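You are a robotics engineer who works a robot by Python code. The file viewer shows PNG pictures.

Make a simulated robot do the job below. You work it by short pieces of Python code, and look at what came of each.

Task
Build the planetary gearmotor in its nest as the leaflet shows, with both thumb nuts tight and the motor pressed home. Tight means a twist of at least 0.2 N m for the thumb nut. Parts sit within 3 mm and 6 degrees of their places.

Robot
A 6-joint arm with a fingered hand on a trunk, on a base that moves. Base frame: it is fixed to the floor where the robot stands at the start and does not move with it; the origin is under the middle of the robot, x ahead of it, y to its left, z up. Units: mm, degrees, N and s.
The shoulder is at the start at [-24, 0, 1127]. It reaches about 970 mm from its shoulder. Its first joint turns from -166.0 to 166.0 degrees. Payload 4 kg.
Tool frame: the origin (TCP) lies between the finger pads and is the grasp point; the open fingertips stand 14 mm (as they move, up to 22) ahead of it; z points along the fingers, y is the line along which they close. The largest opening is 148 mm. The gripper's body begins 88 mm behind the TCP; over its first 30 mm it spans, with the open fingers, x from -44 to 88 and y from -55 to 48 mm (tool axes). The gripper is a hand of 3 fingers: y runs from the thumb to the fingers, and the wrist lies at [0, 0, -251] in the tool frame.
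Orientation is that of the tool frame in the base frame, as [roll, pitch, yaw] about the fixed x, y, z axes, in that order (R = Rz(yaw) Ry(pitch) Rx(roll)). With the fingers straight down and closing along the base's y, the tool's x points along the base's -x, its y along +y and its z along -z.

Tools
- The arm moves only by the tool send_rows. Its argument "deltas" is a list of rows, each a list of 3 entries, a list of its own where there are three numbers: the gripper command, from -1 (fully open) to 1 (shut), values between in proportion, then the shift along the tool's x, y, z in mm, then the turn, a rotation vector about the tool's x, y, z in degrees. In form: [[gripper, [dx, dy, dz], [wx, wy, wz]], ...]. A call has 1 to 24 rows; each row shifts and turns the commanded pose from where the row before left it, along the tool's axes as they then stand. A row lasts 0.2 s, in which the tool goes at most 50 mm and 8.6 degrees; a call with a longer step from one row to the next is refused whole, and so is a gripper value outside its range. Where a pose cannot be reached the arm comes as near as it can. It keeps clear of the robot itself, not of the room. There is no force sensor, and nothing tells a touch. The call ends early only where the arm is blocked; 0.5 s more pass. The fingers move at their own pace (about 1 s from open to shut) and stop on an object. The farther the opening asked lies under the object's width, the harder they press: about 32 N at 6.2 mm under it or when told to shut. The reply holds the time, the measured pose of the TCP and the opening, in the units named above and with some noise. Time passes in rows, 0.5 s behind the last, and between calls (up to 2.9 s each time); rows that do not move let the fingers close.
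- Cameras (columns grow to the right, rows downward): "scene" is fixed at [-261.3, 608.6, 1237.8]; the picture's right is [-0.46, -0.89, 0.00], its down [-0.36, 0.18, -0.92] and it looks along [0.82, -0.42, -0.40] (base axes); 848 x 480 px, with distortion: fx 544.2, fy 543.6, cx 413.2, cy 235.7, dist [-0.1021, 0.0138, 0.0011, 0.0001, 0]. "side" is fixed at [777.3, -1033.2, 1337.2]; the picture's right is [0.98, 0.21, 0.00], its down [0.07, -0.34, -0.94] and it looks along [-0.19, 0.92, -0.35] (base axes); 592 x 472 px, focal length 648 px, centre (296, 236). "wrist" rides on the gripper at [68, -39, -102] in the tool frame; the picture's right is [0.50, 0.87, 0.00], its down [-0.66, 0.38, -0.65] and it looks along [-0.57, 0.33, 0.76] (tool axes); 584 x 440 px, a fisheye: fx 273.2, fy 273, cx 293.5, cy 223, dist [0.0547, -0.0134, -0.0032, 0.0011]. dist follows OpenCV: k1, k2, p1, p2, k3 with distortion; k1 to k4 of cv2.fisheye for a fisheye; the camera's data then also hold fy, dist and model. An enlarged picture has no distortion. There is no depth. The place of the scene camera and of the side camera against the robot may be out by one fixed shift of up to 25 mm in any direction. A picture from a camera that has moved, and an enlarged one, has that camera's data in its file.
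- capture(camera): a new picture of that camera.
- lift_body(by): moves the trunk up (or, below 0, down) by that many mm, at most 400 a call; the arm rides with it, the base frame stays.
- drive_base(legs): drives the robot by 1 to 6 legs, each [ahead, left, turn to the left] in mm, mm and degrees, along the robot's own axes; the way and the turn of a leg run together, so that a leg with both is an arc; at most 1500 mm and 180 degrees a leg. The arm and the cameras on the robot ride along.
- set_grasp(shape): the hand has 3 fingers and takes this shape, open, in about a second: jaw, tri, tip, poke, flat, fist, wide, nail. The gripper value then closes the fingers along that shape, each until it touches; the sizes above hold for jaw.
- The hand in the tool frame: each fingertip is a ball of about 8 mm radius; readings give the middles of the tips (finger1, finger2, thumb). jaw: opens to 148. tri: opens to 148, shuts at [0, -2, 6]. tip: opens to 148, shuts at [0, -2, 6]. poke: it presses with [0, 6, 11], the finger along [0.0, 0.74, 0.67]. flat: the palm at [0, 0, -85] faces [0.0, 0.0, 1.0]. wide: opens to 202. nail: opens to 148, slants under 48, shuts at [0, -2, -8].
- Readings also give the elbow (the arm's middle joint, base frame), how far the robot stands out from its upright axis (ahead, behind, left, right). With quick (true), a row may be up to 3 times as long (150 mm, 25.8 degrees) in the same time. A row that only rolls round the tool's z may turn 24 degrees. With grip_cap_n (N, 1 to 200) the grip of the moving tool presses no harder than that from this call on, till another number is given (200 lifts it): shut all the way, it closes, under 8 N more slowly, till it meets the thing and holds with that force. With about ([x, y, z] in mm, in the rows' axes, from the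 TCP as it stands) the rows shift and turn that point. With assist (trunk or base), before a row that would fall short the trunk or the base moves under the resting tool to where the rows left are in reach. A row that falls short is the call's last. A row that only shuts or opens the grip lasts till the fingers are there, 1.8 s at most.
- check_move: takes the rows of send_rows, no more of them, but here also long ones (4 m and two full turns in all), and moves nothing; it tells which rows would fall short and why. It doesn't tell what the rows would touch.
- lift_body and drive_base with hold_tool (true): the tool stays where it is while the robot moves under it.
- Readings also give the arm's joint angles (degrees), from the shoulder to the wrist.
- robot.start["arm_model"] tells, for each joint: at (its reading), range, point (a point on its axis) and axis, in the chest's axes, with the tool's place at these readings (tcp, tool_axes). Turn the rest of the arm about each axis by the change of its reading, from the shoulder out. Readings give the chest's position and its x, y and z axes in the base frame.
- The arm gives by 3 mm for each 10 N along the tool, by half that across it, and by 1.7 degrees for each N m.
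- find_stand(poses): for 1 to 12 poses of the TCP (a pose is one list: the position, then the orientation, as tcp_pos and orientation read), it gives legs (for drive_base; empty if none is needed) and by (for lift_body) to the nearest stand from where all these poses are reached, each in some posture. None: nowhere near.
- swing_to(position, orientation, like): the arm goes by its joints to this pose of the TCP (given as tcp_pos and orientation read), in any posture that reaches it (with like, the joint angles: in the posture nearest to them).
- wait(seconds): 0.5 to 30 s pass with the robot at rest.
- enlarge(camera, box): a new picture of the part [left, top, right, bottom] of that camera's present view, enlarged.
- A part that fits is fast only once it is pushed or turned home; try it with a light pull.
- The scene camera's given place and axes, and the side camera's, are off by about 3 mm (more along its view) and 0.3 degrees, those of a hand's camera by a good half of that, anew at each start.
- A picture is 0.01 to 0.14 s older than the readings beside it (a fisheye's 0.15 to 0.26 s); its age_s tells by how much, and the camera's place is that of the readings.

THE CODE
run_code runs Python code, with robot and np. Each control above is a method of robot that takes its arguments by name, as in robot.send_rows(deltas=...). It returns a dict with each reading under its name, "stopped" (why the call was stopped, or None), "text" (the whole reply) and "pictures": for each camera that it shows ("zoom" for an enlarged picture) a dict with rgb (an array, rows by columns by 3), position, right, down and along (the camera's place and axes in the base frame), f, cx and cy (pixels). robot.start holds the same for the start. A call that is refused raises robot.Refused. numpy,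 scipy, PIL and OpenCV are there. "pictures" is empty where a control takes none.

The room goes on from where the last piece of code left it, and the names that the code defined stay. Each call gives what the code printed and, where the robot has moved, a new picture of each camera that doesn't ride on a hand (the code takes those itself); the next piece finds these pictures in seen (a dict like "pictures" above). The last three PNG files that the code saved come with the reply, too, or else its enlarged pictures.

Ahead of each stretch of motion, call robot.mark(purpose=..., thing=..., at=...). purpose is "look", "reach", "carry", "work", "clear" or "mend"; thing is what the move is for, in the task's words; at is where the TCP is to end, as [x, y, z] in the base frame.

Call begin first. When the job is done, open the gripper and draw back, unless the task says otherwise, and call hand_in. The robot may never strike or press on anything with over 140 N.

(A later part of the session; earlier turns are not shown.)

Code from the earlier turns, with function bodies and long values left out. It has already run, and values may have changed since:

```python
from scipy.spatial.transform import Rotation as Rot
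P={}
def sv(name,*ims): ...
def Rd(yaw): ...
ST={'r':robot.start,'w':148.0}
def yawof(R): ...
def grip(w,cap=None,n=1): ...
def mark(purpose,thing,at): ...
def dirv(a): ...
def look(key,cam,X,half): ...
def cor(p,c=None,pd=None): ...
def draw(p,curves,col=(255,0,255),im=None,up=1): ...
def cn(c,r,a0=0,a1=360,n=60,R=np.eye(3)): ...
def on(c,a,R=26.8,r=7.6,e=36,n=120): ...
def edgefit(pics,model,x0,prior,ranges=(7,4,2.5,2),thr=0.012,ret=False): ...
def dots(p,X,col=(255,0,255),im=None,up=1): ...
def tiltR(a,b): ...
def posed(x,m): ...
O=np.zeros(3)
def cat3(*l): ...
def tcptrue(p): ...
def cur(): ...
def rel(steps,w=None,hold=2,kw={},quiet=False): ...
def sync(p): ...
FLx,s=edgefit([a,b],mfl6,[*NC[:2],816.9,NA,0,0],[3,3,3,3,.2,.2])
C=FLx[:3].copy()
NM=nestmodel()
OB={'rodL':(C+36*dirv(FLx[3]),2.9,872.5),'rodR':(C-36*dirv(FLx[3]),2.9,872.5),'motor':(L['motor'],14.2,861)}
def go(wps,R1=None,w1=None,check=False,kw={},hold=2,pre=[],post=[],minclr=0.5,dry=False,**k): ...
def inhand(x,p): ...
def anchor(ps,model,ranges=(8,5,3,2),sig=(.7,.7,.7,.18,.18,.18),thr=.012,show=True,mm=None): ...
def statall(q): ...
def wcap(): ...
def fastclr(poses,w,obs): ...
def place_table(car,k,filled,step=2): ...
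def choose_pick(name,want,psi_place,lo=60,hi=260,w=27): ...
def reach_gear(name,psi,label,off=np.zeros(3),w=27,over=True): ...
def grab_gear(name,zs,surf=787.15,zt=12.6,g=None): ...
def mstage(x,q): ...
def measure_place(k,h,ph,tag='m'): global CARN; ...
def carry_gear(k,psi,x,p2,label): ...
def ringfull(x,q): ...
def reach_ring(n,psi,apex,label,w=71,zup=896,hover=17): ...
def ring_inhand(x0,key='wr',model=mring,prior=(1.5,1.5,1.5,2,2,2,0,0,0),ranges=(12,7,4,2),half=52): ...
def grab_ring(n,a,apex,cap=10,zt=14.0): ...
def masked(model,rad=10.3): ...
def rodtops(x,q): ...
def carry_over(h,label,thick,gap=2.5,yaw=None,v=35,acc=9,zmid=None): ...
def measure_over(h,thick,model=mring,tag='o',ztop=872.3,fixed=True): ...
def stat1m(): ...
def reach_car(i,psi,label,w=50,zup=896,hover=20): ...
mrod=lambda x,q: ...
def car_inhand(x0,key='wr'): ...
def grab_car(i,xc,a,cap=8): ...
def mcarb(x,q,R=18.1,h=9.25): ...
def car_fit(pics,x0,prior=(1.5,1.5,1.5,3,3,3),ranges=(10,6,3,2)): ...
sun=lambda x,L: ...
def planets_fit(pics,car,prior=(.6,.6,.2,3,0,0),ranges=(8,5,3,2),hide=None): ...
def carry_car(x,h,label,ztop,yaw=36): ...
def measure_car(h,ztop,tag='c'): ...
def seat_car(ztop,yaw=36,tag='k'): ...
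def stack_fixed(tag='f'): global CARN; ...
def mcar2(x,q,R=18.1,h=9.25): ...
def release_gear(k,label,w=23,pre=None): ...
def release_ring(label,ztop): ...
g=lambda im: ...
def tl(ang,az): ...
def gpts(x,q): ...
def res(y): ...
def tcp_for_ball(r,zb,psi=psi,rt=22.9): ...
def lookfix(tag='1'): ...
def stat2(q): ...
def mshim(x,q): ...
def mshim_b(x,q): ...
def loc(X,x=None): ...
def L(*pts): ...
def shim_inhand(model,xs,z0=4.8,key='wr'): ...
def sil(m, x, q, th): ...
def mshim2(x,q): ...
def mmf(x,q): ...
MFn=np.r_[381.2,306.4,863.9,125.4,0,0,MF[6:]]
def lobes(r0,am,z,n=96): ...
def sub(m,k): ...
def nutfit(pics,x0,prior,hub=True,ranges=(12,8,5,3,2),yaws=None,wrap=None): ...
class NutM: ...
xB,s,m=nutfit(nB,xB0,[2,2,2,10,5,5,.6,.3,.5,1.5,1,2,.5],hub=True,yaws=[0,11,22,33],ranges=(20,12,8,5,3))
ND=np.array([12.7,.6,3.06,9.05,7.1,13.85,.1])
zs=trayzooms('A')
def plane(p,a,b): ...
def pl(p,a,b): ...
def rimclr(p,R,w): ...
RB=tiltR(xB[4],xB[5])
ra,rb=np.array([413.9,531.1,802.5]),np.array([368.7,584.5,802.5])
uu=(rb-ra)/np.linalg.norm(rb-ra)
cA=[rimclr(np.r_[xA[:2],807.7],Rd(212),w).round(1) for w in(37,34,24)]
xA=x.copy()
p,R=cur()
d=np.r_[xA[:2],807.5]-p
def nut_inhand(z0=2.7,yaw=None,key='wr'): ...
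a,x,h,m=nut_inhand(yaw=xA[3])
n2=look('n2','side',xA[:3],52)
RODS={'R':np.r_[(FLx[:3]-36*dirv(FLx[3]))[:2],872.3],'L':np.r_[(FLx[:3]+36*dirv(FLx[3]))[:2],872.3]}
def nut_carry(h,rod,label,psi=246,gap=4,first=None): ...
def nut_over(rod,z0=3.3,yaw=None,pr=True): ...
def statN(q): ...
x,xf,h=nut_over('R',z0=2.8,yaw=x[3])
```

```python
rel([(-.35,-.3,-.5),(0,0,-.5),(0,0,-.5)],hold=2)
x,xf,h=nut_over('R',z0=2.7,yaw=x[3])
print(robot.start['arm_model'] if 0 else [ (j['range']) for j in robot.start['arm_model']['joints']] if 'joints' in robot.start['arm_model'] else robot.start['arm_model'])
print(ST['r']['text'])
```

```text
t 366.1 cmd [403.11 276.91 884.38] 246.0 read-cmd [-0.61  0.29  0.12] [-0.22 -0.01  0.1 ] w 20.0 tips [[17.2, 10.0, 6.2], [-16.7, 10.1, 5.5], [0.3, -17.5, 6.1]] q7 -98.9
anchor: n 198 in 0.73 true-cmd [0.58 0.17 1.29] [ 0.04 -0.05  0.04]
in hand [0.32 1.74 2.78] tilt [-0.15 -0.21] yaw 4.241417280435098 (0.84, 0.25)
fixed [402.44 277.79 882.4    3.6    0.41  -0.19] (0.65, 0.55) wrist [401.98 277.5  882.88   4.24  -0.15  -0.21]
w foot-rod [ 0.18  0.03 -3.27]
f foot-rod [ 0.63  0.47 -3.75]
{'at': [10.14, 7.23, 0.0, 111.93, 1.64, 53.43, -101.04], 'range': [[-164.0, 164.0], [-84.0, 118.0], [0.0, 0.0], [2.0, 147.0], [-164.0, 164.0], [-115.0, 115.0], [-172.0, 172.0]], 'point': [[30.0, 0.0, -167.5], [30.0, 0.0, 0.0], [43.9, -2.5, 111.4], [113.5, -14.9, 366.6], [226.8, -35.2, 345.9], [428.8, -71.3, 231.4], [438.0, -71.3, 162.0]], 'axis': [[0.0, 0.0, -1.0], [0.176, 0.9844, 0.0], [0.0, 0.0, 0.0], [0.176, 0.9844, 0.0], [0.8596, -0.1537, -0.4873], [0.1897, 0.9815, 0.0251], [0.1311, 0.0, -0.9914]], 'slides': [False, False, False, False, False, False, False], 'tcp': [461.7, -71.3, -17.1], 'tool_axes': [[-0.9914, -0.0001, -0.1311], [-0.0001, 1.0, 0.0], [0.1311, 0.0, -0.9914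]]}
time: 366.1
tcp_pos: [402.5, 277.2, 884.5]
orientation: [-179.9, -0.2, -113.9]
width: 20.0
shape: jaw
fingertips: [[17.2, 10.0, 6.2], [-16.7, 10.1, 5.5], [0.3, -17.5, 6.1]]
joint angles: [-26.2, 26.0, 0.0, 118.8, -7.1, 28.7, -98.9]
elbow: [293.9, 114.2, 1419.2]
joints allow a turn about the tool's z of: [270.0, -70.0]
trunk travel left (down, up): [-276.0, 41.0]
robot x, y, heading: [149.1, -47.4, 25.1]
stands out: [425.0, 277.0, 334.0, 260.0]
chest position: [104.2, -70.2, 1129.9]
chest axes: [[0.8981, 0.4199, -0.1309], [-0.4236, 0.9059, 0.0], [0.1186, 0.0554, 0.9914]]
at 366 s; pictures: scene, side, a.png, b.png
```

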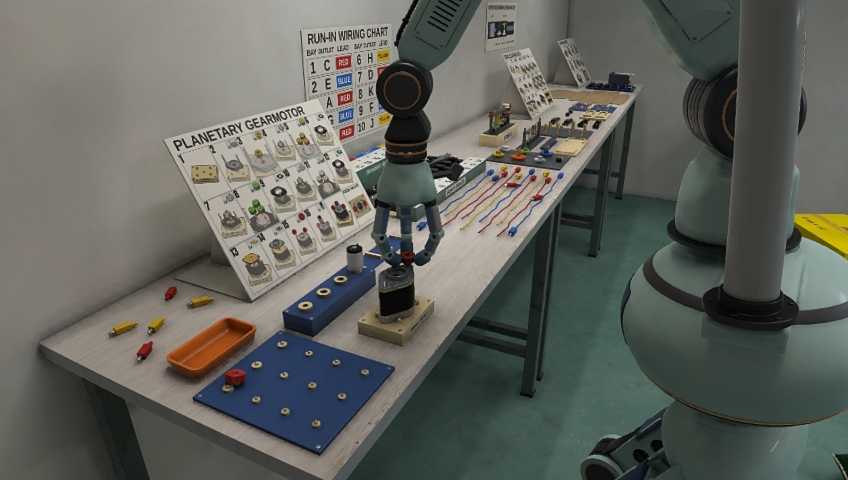

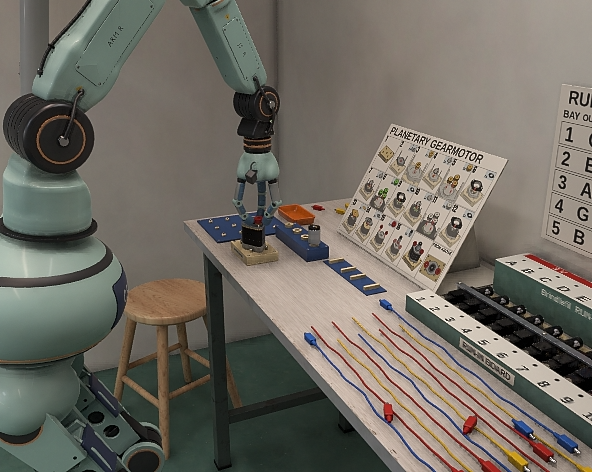

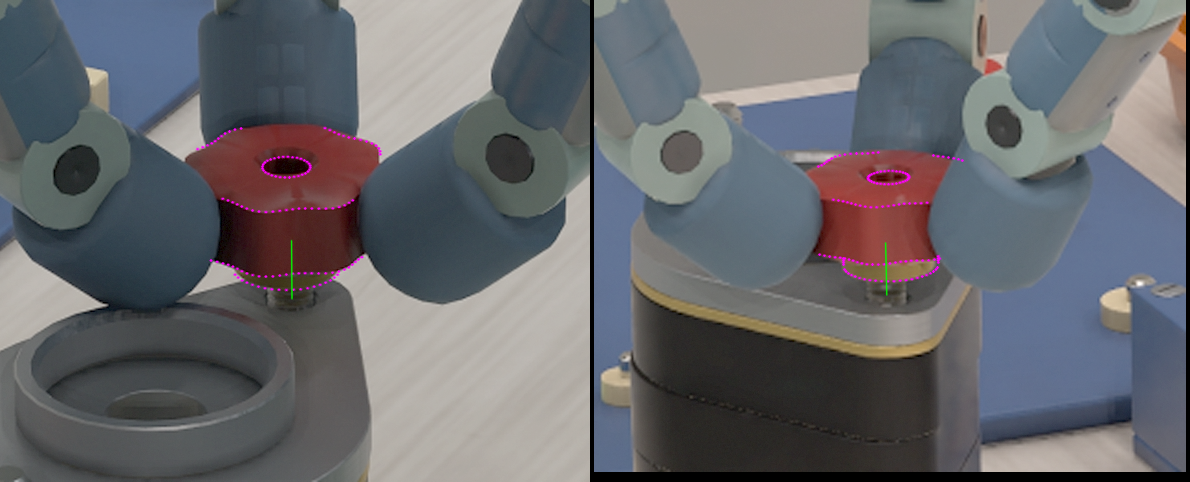

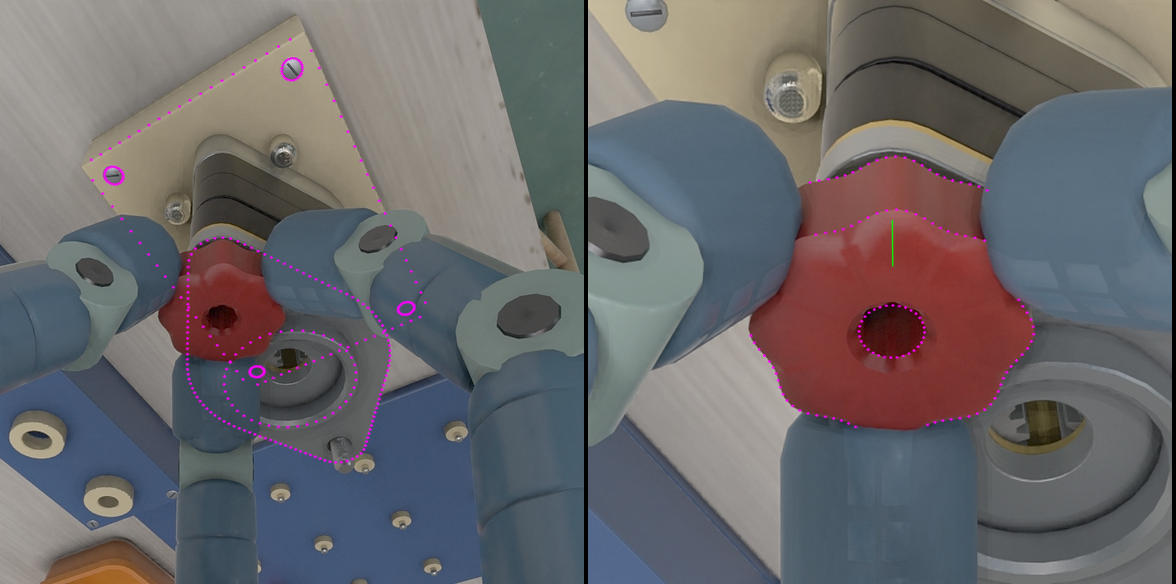

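```python
rel([(0,0,-.6),(0,0,-.5),(0,0,-.5)],hold=2)
x,xf,h=nut_over('R',z0=2.7,yaw=x[3])
```

```text
t 367.2 cmd [403.11 276.91 882.78] 246.0 read-cmd [-0.71  0.79  0.52] [-0.22 -0.01  0.1 ] w 19.8 tips [[17.2, 10.0, 6.2], [-16.7, 10.1, 5.5], [0.3, -17.5, 6.1]] q7 -98.8
anchor: n 209 in 0.73 true-cmd [0.57 0.1  1.14] [-0.01 -0.09  0.07]
in hand [0.32 1.77 2.55] tilt [-0.04 -0.24] yaw 4.406434238023716 (0.78, 0.28)
fixed [402.3  277.67 880.95   4.12   0.58  -0.05] (0.71, 0.51) wrist [401.95 277.44 881.36   4.41  -0.04  -0.24]
w foot-rod [ 0.15 -0.   -4.79]
f foot-rod [ 0.46  0.38 -5.19]
at 367 s; pictures: scene, side, a.png, b.png
```

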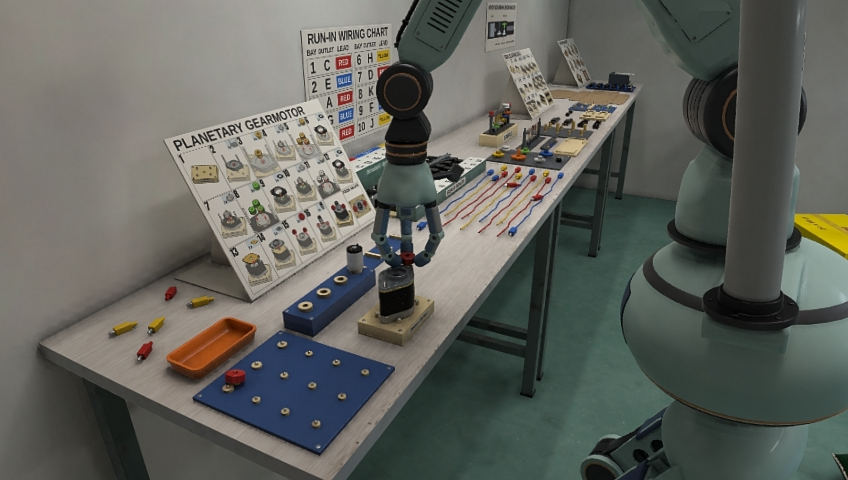

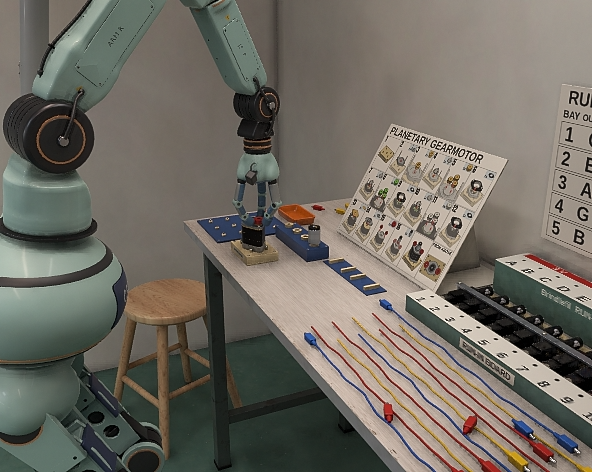

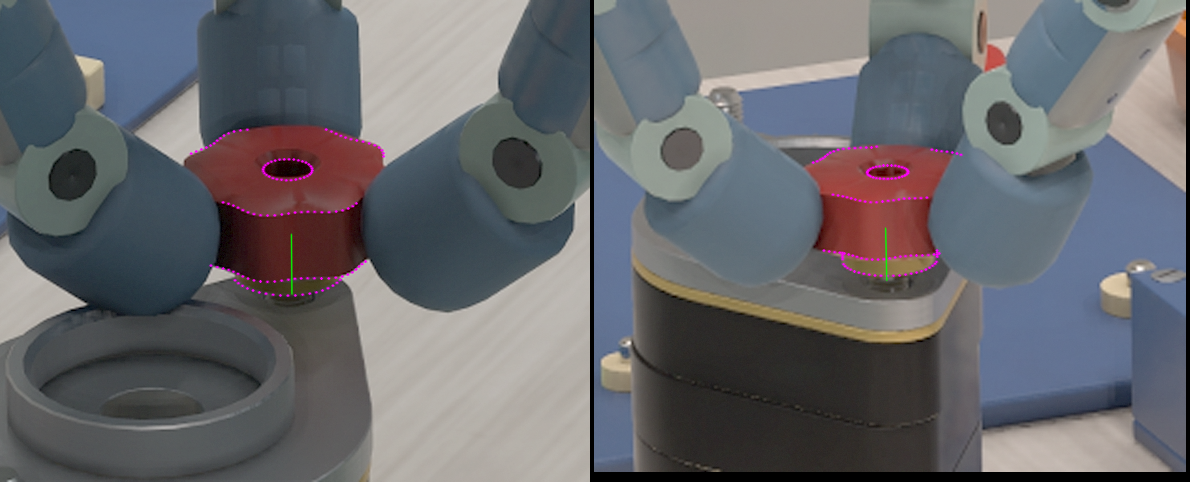

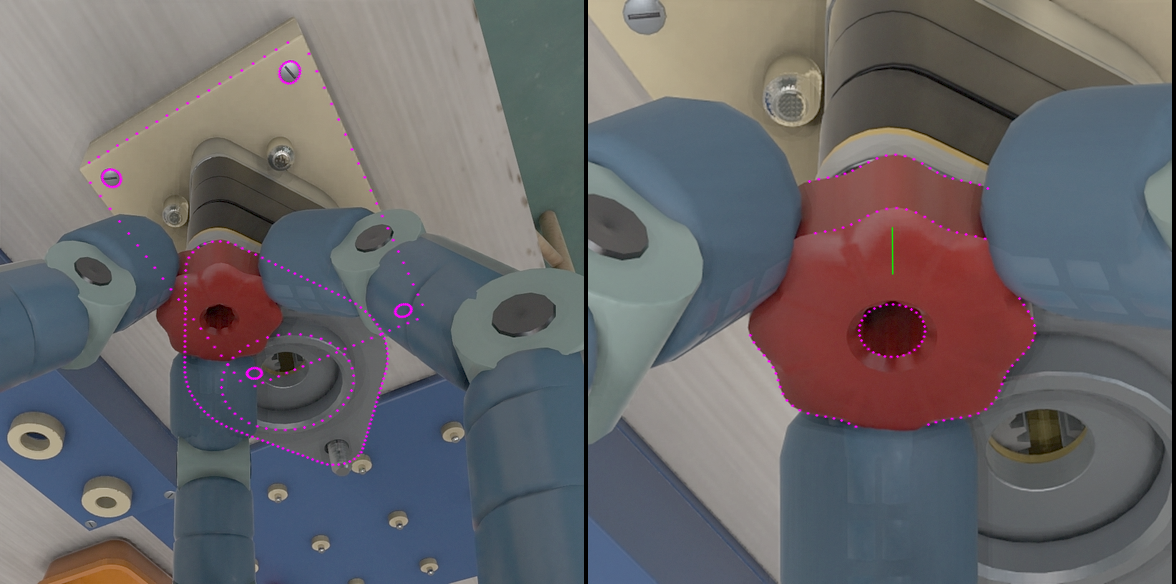

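```python
sync(P['wa']);p,R=cur();print(p,yawof(R))
mark('work','first thumb nut',np.r_[RODS['R'][:2],885])
NC=np.array([402.05,277.5])
d=np.r_[NC,885.2]-p
rel([(0,0,0,0,33),(0,0,.4,0,33),(d[0],d[1],d[2]-.4,0,33)]+[(0,0,0,22,33)]*3,hold=2);ST['held']=0
def nut_state(rod,z,tag='',yaws=(0,11,22,33),pic=True):
    wcap();a=look('wa','wrist',[*C[:2],835],80);anchor(a,statN,ranges=(10,6,3,2));ST['true']=t,R=tcptrue(a)
    c0=np.r_[RODS[rod][:2],z];aw=look('wr','wrist',c0-[0,0,3],27);b=look('sb','scene',c0-[0,0,8],30);c_=look('db','side',c0-[0,0,8],34)
    x,s,m=nutfit([aw],np.r_[c0,0,0,0,ND],[.3,.3,1.5,10,1,1]+[0]*7,hub=False,ranges=(16,10,6,4,3),yaws=yaws,wrap=lambda m:masked(m,rad=9.6))
    xf,sf,mf=nutfit([b,c_],x,[.7,.7,1,2,1,1]+[0]*7,hub=True,ranges=(7,5,3,2),wrap=lambda m:masked(m,rad=9.8))
    print('wrist',x[:6],s,'fixed',xf[:6],sf,'in hand',inhand(x,aw)[0],'tcp',t,round(yawof(R),2))
    if pic:
        sv('a.png',dots(b,mf(xf,cor(b))[0],im=g(b['rgb']))[:,130:720],dots(c_,mf(xf,cor(c_))[0],im=g(c_['rgb'])))
        sv('b.png',g(a['rgb']),dots(aw,m(x,cor(aw))[0],im=g(aw['rgb'])))
    return x,xf
x,xf=nut_state('R',880.5)
```

```text
[403.69 277.01 883.92] 246.0691089728228
t 369.9 cmd [402.05 277.5  885.2 ] 312.1 read-cmd [-1.35  2.3  -1.1 ] [0.14 0.1  0.23] w 34.6 tips [[22.1, 12.8, 6.3], [-24.9, 9.9, 7.0], [0.1, -24.5, 5.7]] q7 -165.1
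anchor: n 186 in 0.67 true-cmd [-0.99  1.58 -0.57] [0.23 0.02 0.26]
wrist [404.36 276.55 885.34  18.21 -10.73  -0.23] (0.23, 0.76) fixed [404.14 276.38 884.51  29.19 -11.8   -0.05] (0.24, 0.39) in hand [ 4.09 -0.74 -0.73] tcp [401.06 279.08 884.63] 312.33
at 370 s; pictures: scene, side, a.png, b.png
```

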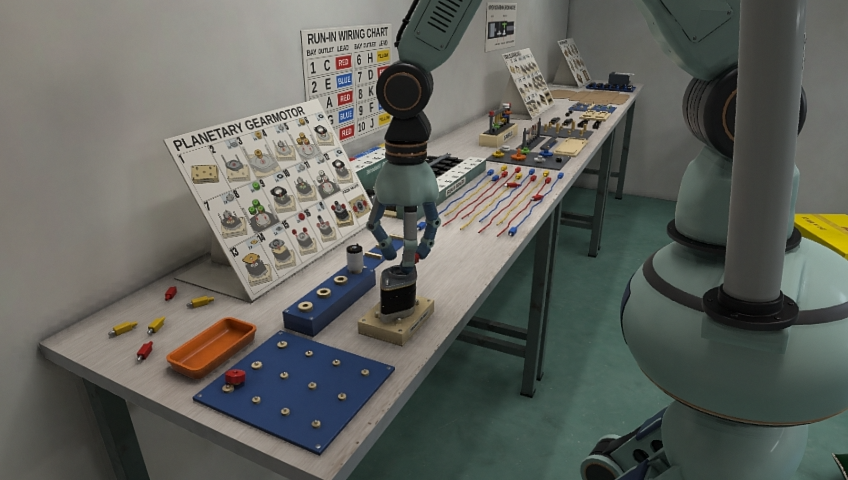

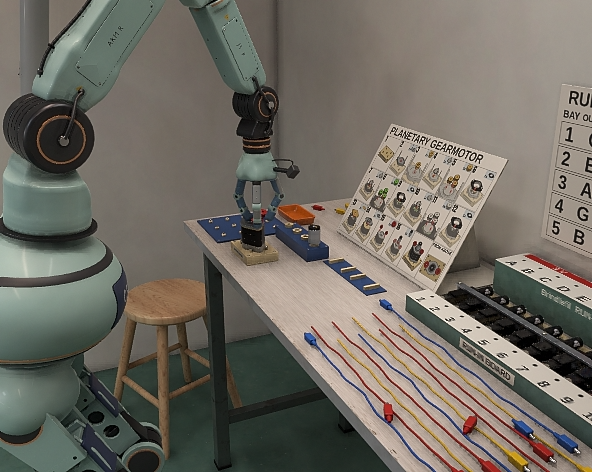

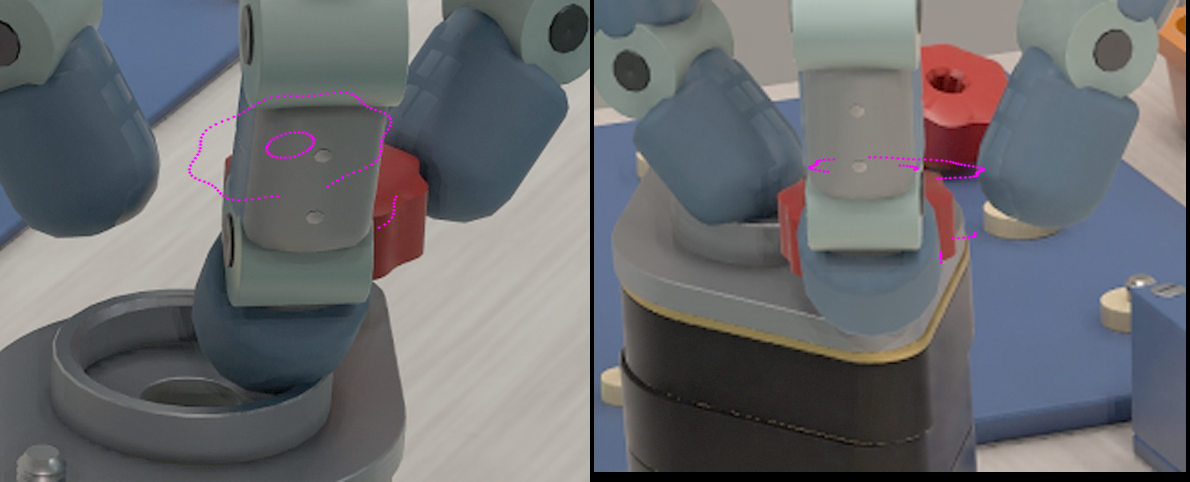

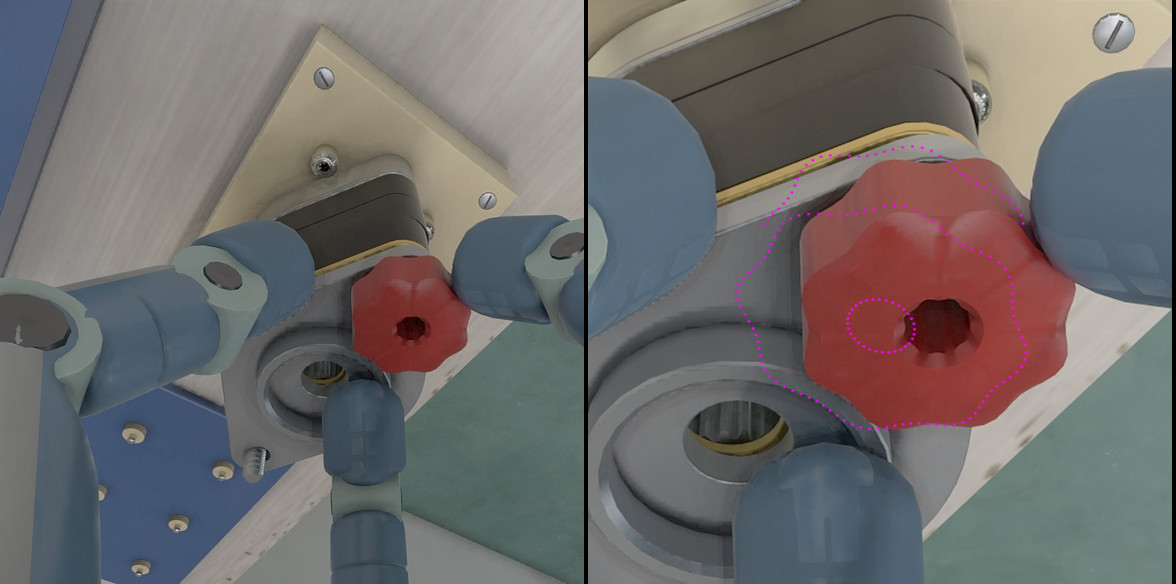

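```python
b=look('sb2','scene',[*C[:2],840],62);c_=look('db2','side',[*C[:2],840],66)
def stackm(x): return posed(x,cat3(on(O,0,26.7,7.7),cn([0,0,5.7],17,n=40)))[0]
base=np.r_[FLx[:3],FLx[3],0,0]
sv('a.png',dots(b,np.r_[stackm(MFn),posed(base,cat3(on(O,0,26.7,7.7)))[0]],im=g(b['rgb'])));sv('b.png',dots(c_,np.r_[stackm(MFn),posed(base,cat3(on(O,0,26.7,7.7)))[0]],im=g(c_['rgb'])))
sv('c.png',dots(P['wa'],statN(cor(P['wa']))[0],im=g(P['wa']['rgb'])))
```

```text
at 370 s; pictures: a.png, b.png, c.png
```

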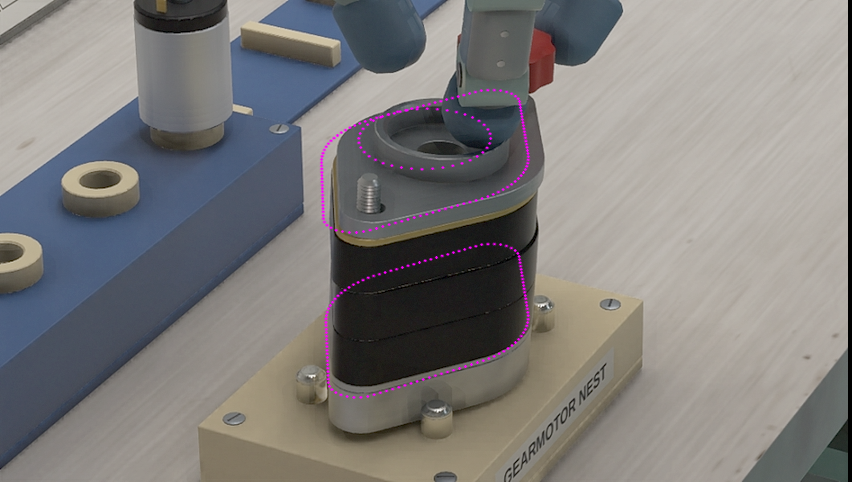

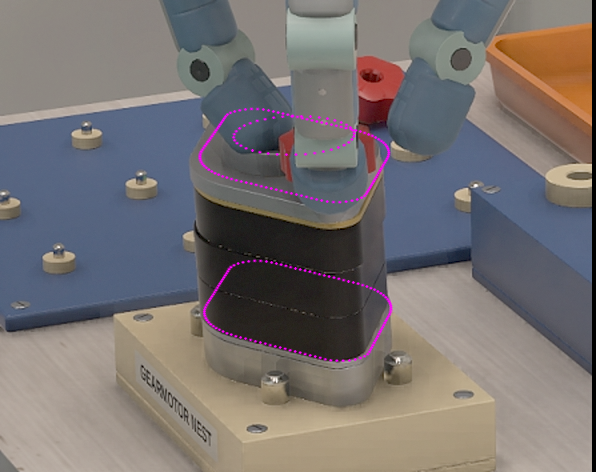

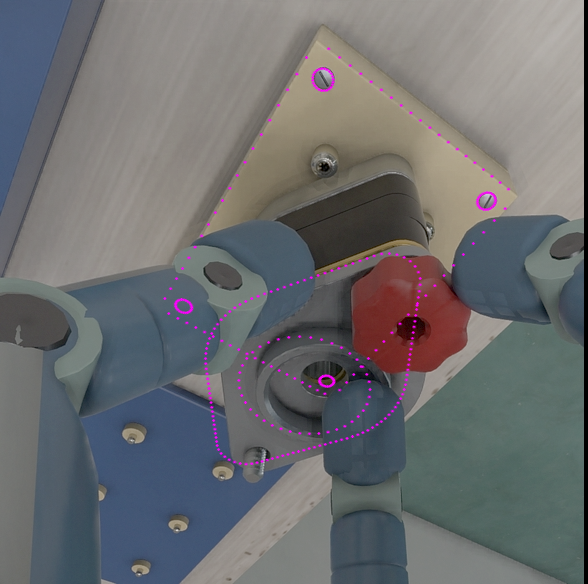

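```python
mark('mend','gearmotor stack',np.r_[NC,888.2])
rel([(0,0,0,-2),(0,0,0,-3),(0,0,.1,-3),(0,0,.1,-3),(0,0,.2,-3),(0,0,.3,-2.5),(0,0,.5,-1.5),(0,0,.8,0),(0,0,1.0,0)],hold=2)
b=look('sb2','scene',[*C[:2],840],62);c_=look('db2','side',[*C[:2],840],66)
x,xf=nut_state('R',880.5)
sv('c.png',dots(b,np.r_[stackm(MFn),posed(base,cat3(on(O,0,26.7,7.7)))[0]],im=g(b['rgb']))[:,130:720],dots(c_,np.r_[stackm(MFn),posed(base,cat3(on(O,0,26.7,7.7)))[0]],im=g(c_['rgb'])))
```

```text
t 372.5 cmd [402.05 277.5  888.2 ] 294.1 read-cmd [-0.65  1.6  -1.3 ] [0.18 0.5  0.03] w 34.2 tips [[19.4, 11.3, 5.0], [-21.2, 11.1, 6.6], [0.1, -24.5, 5.7]] q7 -147.6
anchor: n 215 in 0.7 true-cmd [-0.89  0.89 -0.87] [0.12 0.45 0.03]
wrist [403.35 276.73 881.09  -0.87   0.1   -0.14] (0.85, 0.25) fixed [403.53 277.01 881.01  -2.03   0.23   0.74] (0.57, 0.63) in hand [ 2.45 -1.36  6.22] tcp [401.16 278.39 887.33] 294.1
at 373 s; pictures: scene, side, a.png, b.png, c.png
```

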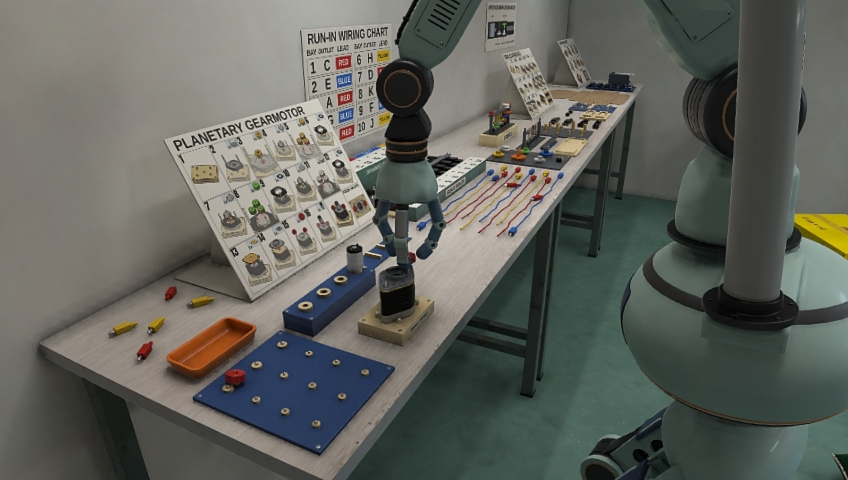

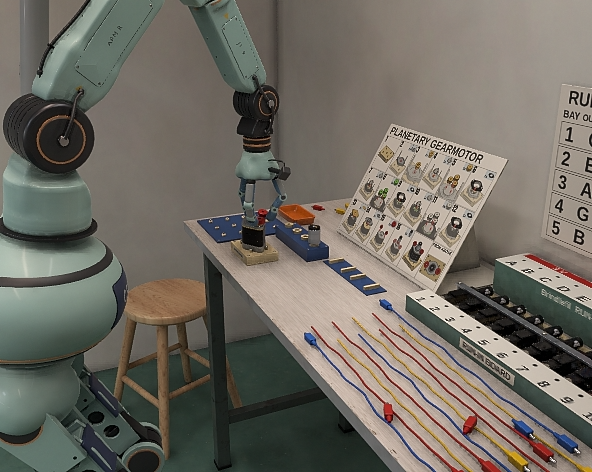

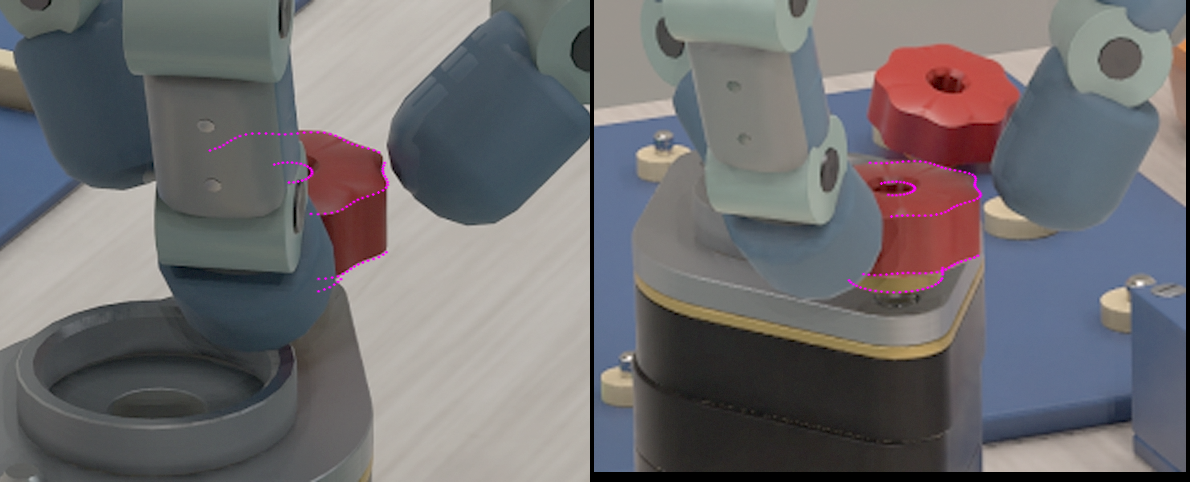

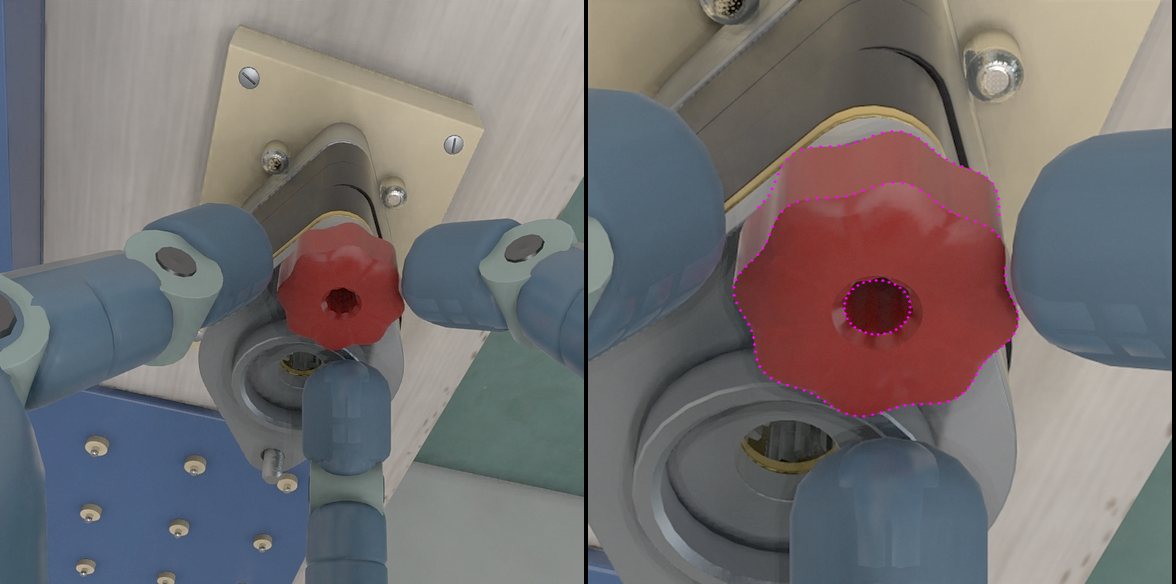

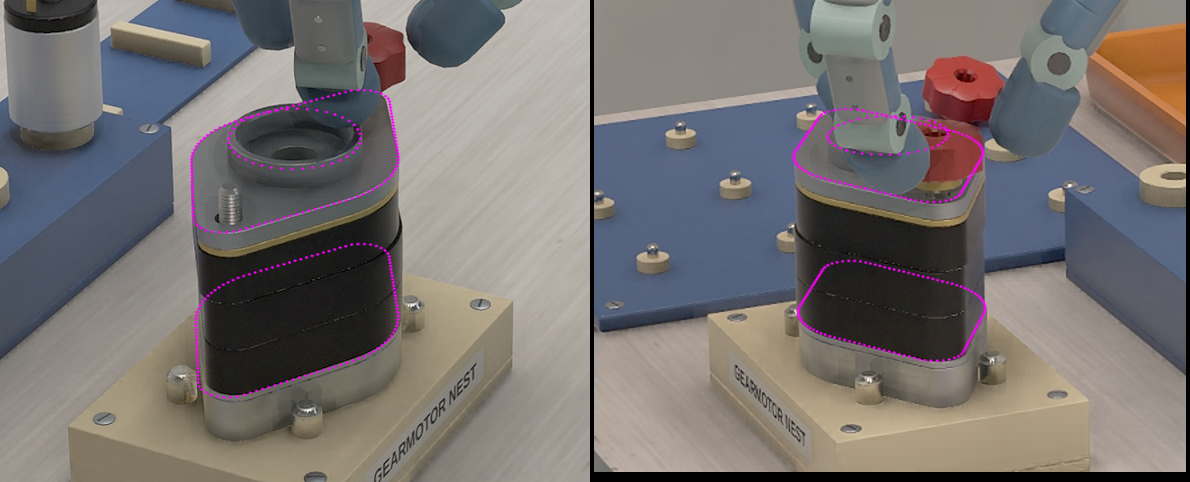

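```python
def fitstack(pr=True):
    b=look('sb2','scene',[*C[:2],840],62);c_=look('db2','side',[*C[:2],840],66)
    xb,s=edgefit([b,c_,P['wa']],masked(lambda x,q:posed(x,cat3(on(O,0,26.7,7.7),cn([0,0,5.7],17,n=40)))),MFn[:6],[1.5,1.5,1,2,1,1],ranges=(8,5,3,2))
    def mb(x,q):
        m=posed(x,cat3(on(O,0,26.8,7.6)));key=q['cam']
        if key not in mb.k: mb.k[key]=((q['position']-m[0])[:,:2]*m[1][:,:2]).sum(1)>0
        m=sub(m,mb.k[key]);return cat3(m,(m[0]-tiltR(x[4],x[5])[:,2]*13.8,m[1],m[2]))
    mb.k={}
    xl,s2=edgefit([b,c_],mb,base,[1.5,1.5,.5,2,.5,.5],ranges=(8,5,3,2))
    if pr: print('top flange',xb,s,'base flange',xl,s2)
    return xb,xl,b,c_,mb
xb,xl,b,c_,mb=fitstack()
sv('c.png',dots(b,np.r_[stackm(xb),mb(xl,cor(b))[0]],im=g(b['rgb']))[:,130:720],dots(c_,np.r_[stackm(xb),mb(xl,cor(c_))[0]],im=g(c_['rgb'])))
MFn[:4]=xb[:4];MFn[2]=863.9
sync(P['wa']);p,R=cur();NC=np.array([403.4,276.85]);d=(NC-p[:2])*.8
mark('work','first thumb nut',np.r_[NC,885.6])
rel([(d[0]*.4,d[1]*.4,0,7),(d[0]*.4,d[1]*.4,0,8),(d[0]*.2,d[1]*.2,-.7,5),(0,0,-.7,1)],hold=2)
RODS['R'][:2]=NC
x,xf=nut_state('R',881.05,yaws=[-1])
```

```text
top flange [381.88 305.9  863.76 127.26   0.08   0.3 ] (0.62, 0.48) base flange [381.58 305.52 816.98 127.24   0.35  -0.27] (0.82, 0.32)
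t 373.8 cmd [402.95 277.16 885.93] 315.1 read-cmd [ 0.65  0.14 -0.63] [-0.1  -0.07  0.  ] w 34.6 tips [[20.1, 12.1, 5.7], [-21.2, 11.1, 6.6], [0.1, -24.5, 5.7]] q7 -168.9
anchor: n 215 in 0.74 true-cmd [ 0.25 -0.04  0.4 ] [-0.01  0.   -0.02]
wrist [403.36 276.56 881.16  -1.06   0.21  -0.21] (0.85, 0.24) fixed [403.45 276.98 880.94  -1.74   0.24  -0.59] (0.6, 0.41) in hand [0.54 0.25 5.17] tcp [403.2  277.11 886.33] 315.08
at 374 s; pictures: scene, side, c.png, a.png, b.png
```

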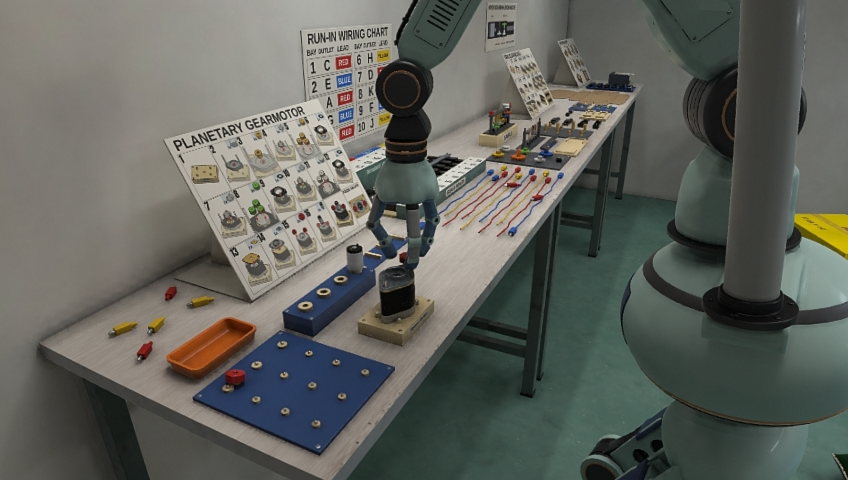

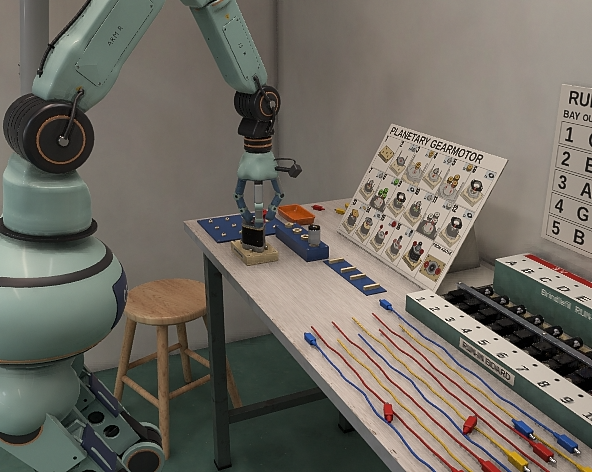

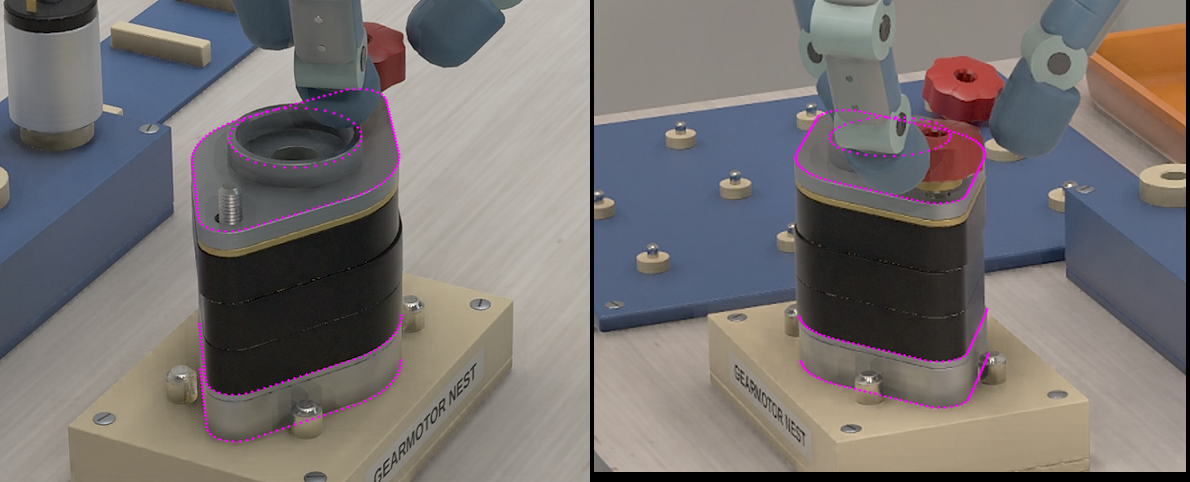

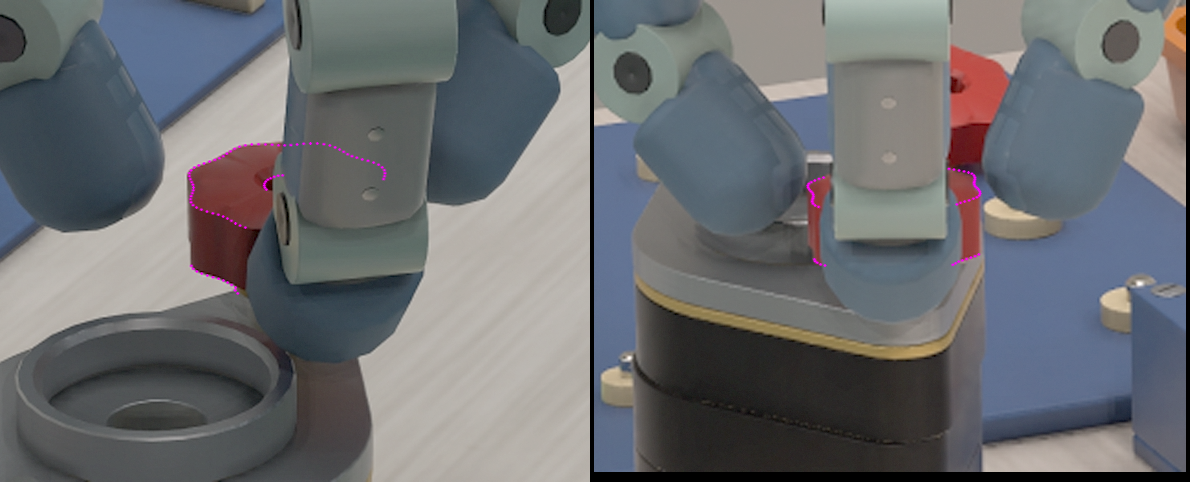

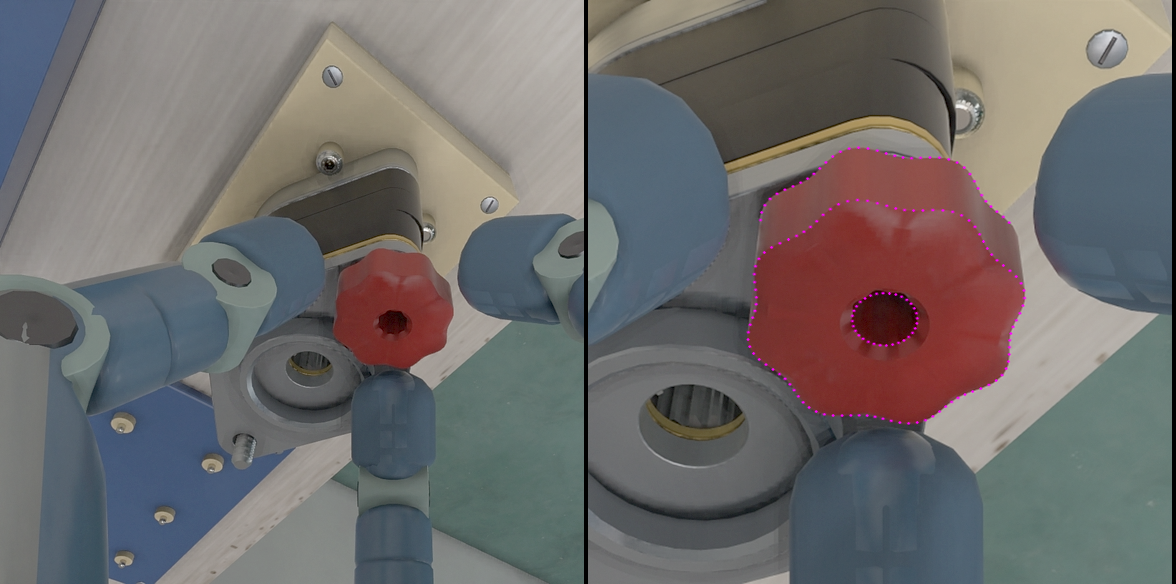

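```python
rel([(.1,-.2,-.5,0,28)],hold=0,quiet=True);grip(0,cap=5);ST['held']=25
def roll(ang,step=23,hold=2,kw={},soft=True):
    n=int(np.ceil(abs(ang)/step))+(1 if soft else 0);w=np.ones(n)
    if soft: w[0]=w[-1]=.5
    w=w/w.sum()*ang
    return rel([(0,0,0,float(a)) for a in w],hold=hold,kw=kw)
roll(-69,step=14)
x,xf=nut_state('R',880.9,yaws=[-70,-59,-48,-81])
```

```text
t 375.7 cmd [403.05 276.96 885.43] 315.1 read-cmd [-0.15  0.24 -1.53] [-0.1  -0.07 -0.1 ] w 25.2 tips [[16.9, 10.1, 4.4], [-17.1, 9.6, 5.3], [0.1, -18.7, 5.0]] q7 -168.8
t 377.4 cmd [403.05 276.96 885.43] 246.1 read-cmd [ 1.45 -0.76 -1.13] [-0.14 -0.02 -0.3 ] w 25.3 tips [[16.5, 9.1, 5.0], [-17.1, 9.6, 5.3], [0.1, -18.7, 5.0]] q7 -99.2
anchor: n 197 in 0.68 true-cmd [ 1.28 -0.15 -0.32] [-0.04 -0.15 -0.12]
wrist [403.24 276.65 881.03 -67.99   0.17  -0.29] (0.83, 0.33) fixed [403.5  276.74 880.79 -67.8    0.62  -0.06] (0.61, 0.54) in hand [0.61 0.92 4.08] tcp [404.33 276.81 885.11] 245.98
at 377 s; pictures: scene, side, a.png, b.png
```

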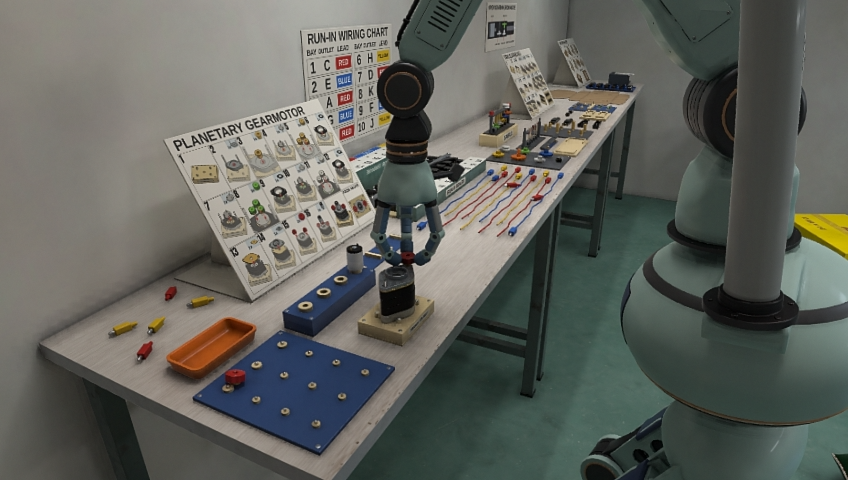

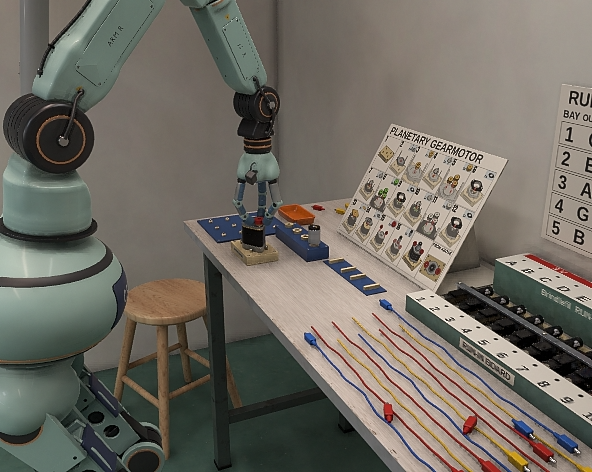

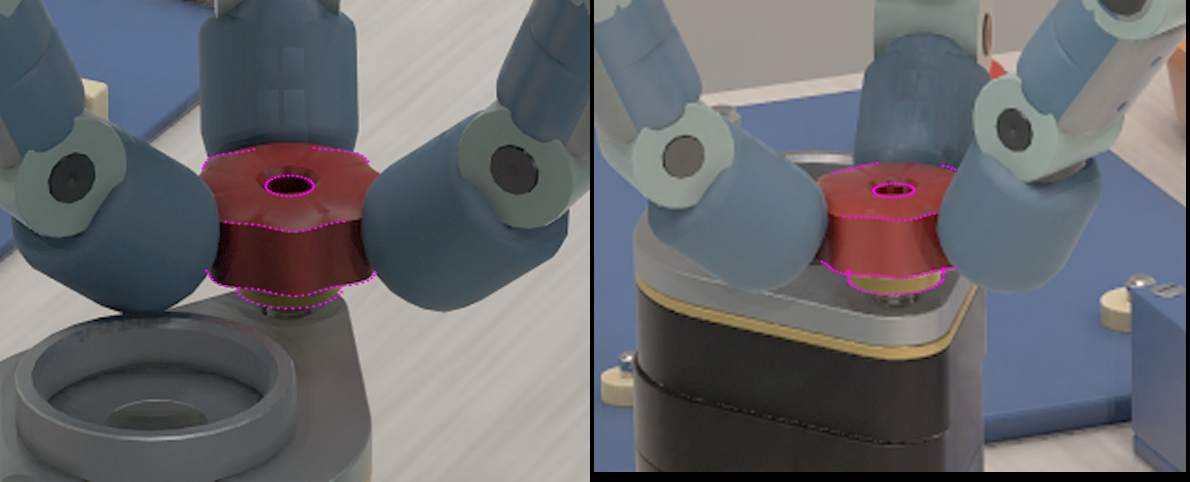

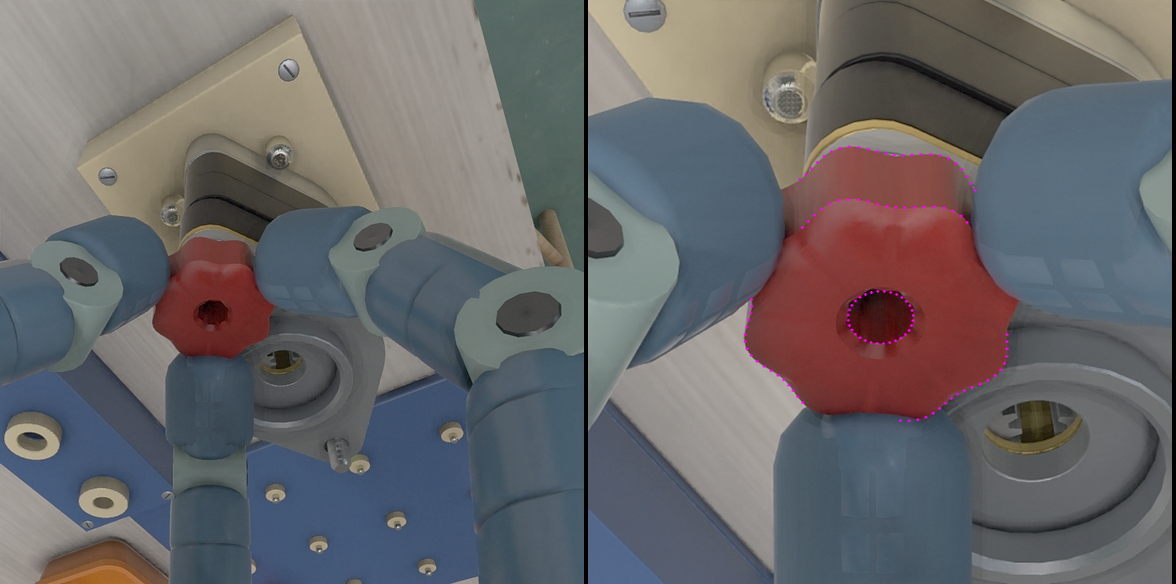

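```python
roll(-240,step=20)
x,xf=nut_state('R',880.3,yaws=[-308,-297,-319,-286])
```

```text
t 380.9 cmd [403.05 276.96 885.43] 6.1 read-cmd [ 0.25 -0.06 -1.83] [-0.32 -0.06  0.2 ] w 24.5 tips [[16.5, 9.1, 5.0], [-17.2, 8.3, 4.8], [0.3, -18.9, 6.5]] q7 141.0
anchor: n 235 in 0.71 true-cmd [-0.29 -1.13 -0.47] [-0.27 -0.09  0.18]
wrist [ 403.03  275.55  879.98 -308.83    0.01   -0.15] (0.82, 0.28) fixed [ 403.22  276.52  880.14 -309.76    0.61   -0.33] (0.72, 0.51) in hand [0.26 0.26 4.98] tcp [402.76 275.82 884.96] 6.28
at 381 s; pictures: scene, side, a.png, b.png
```

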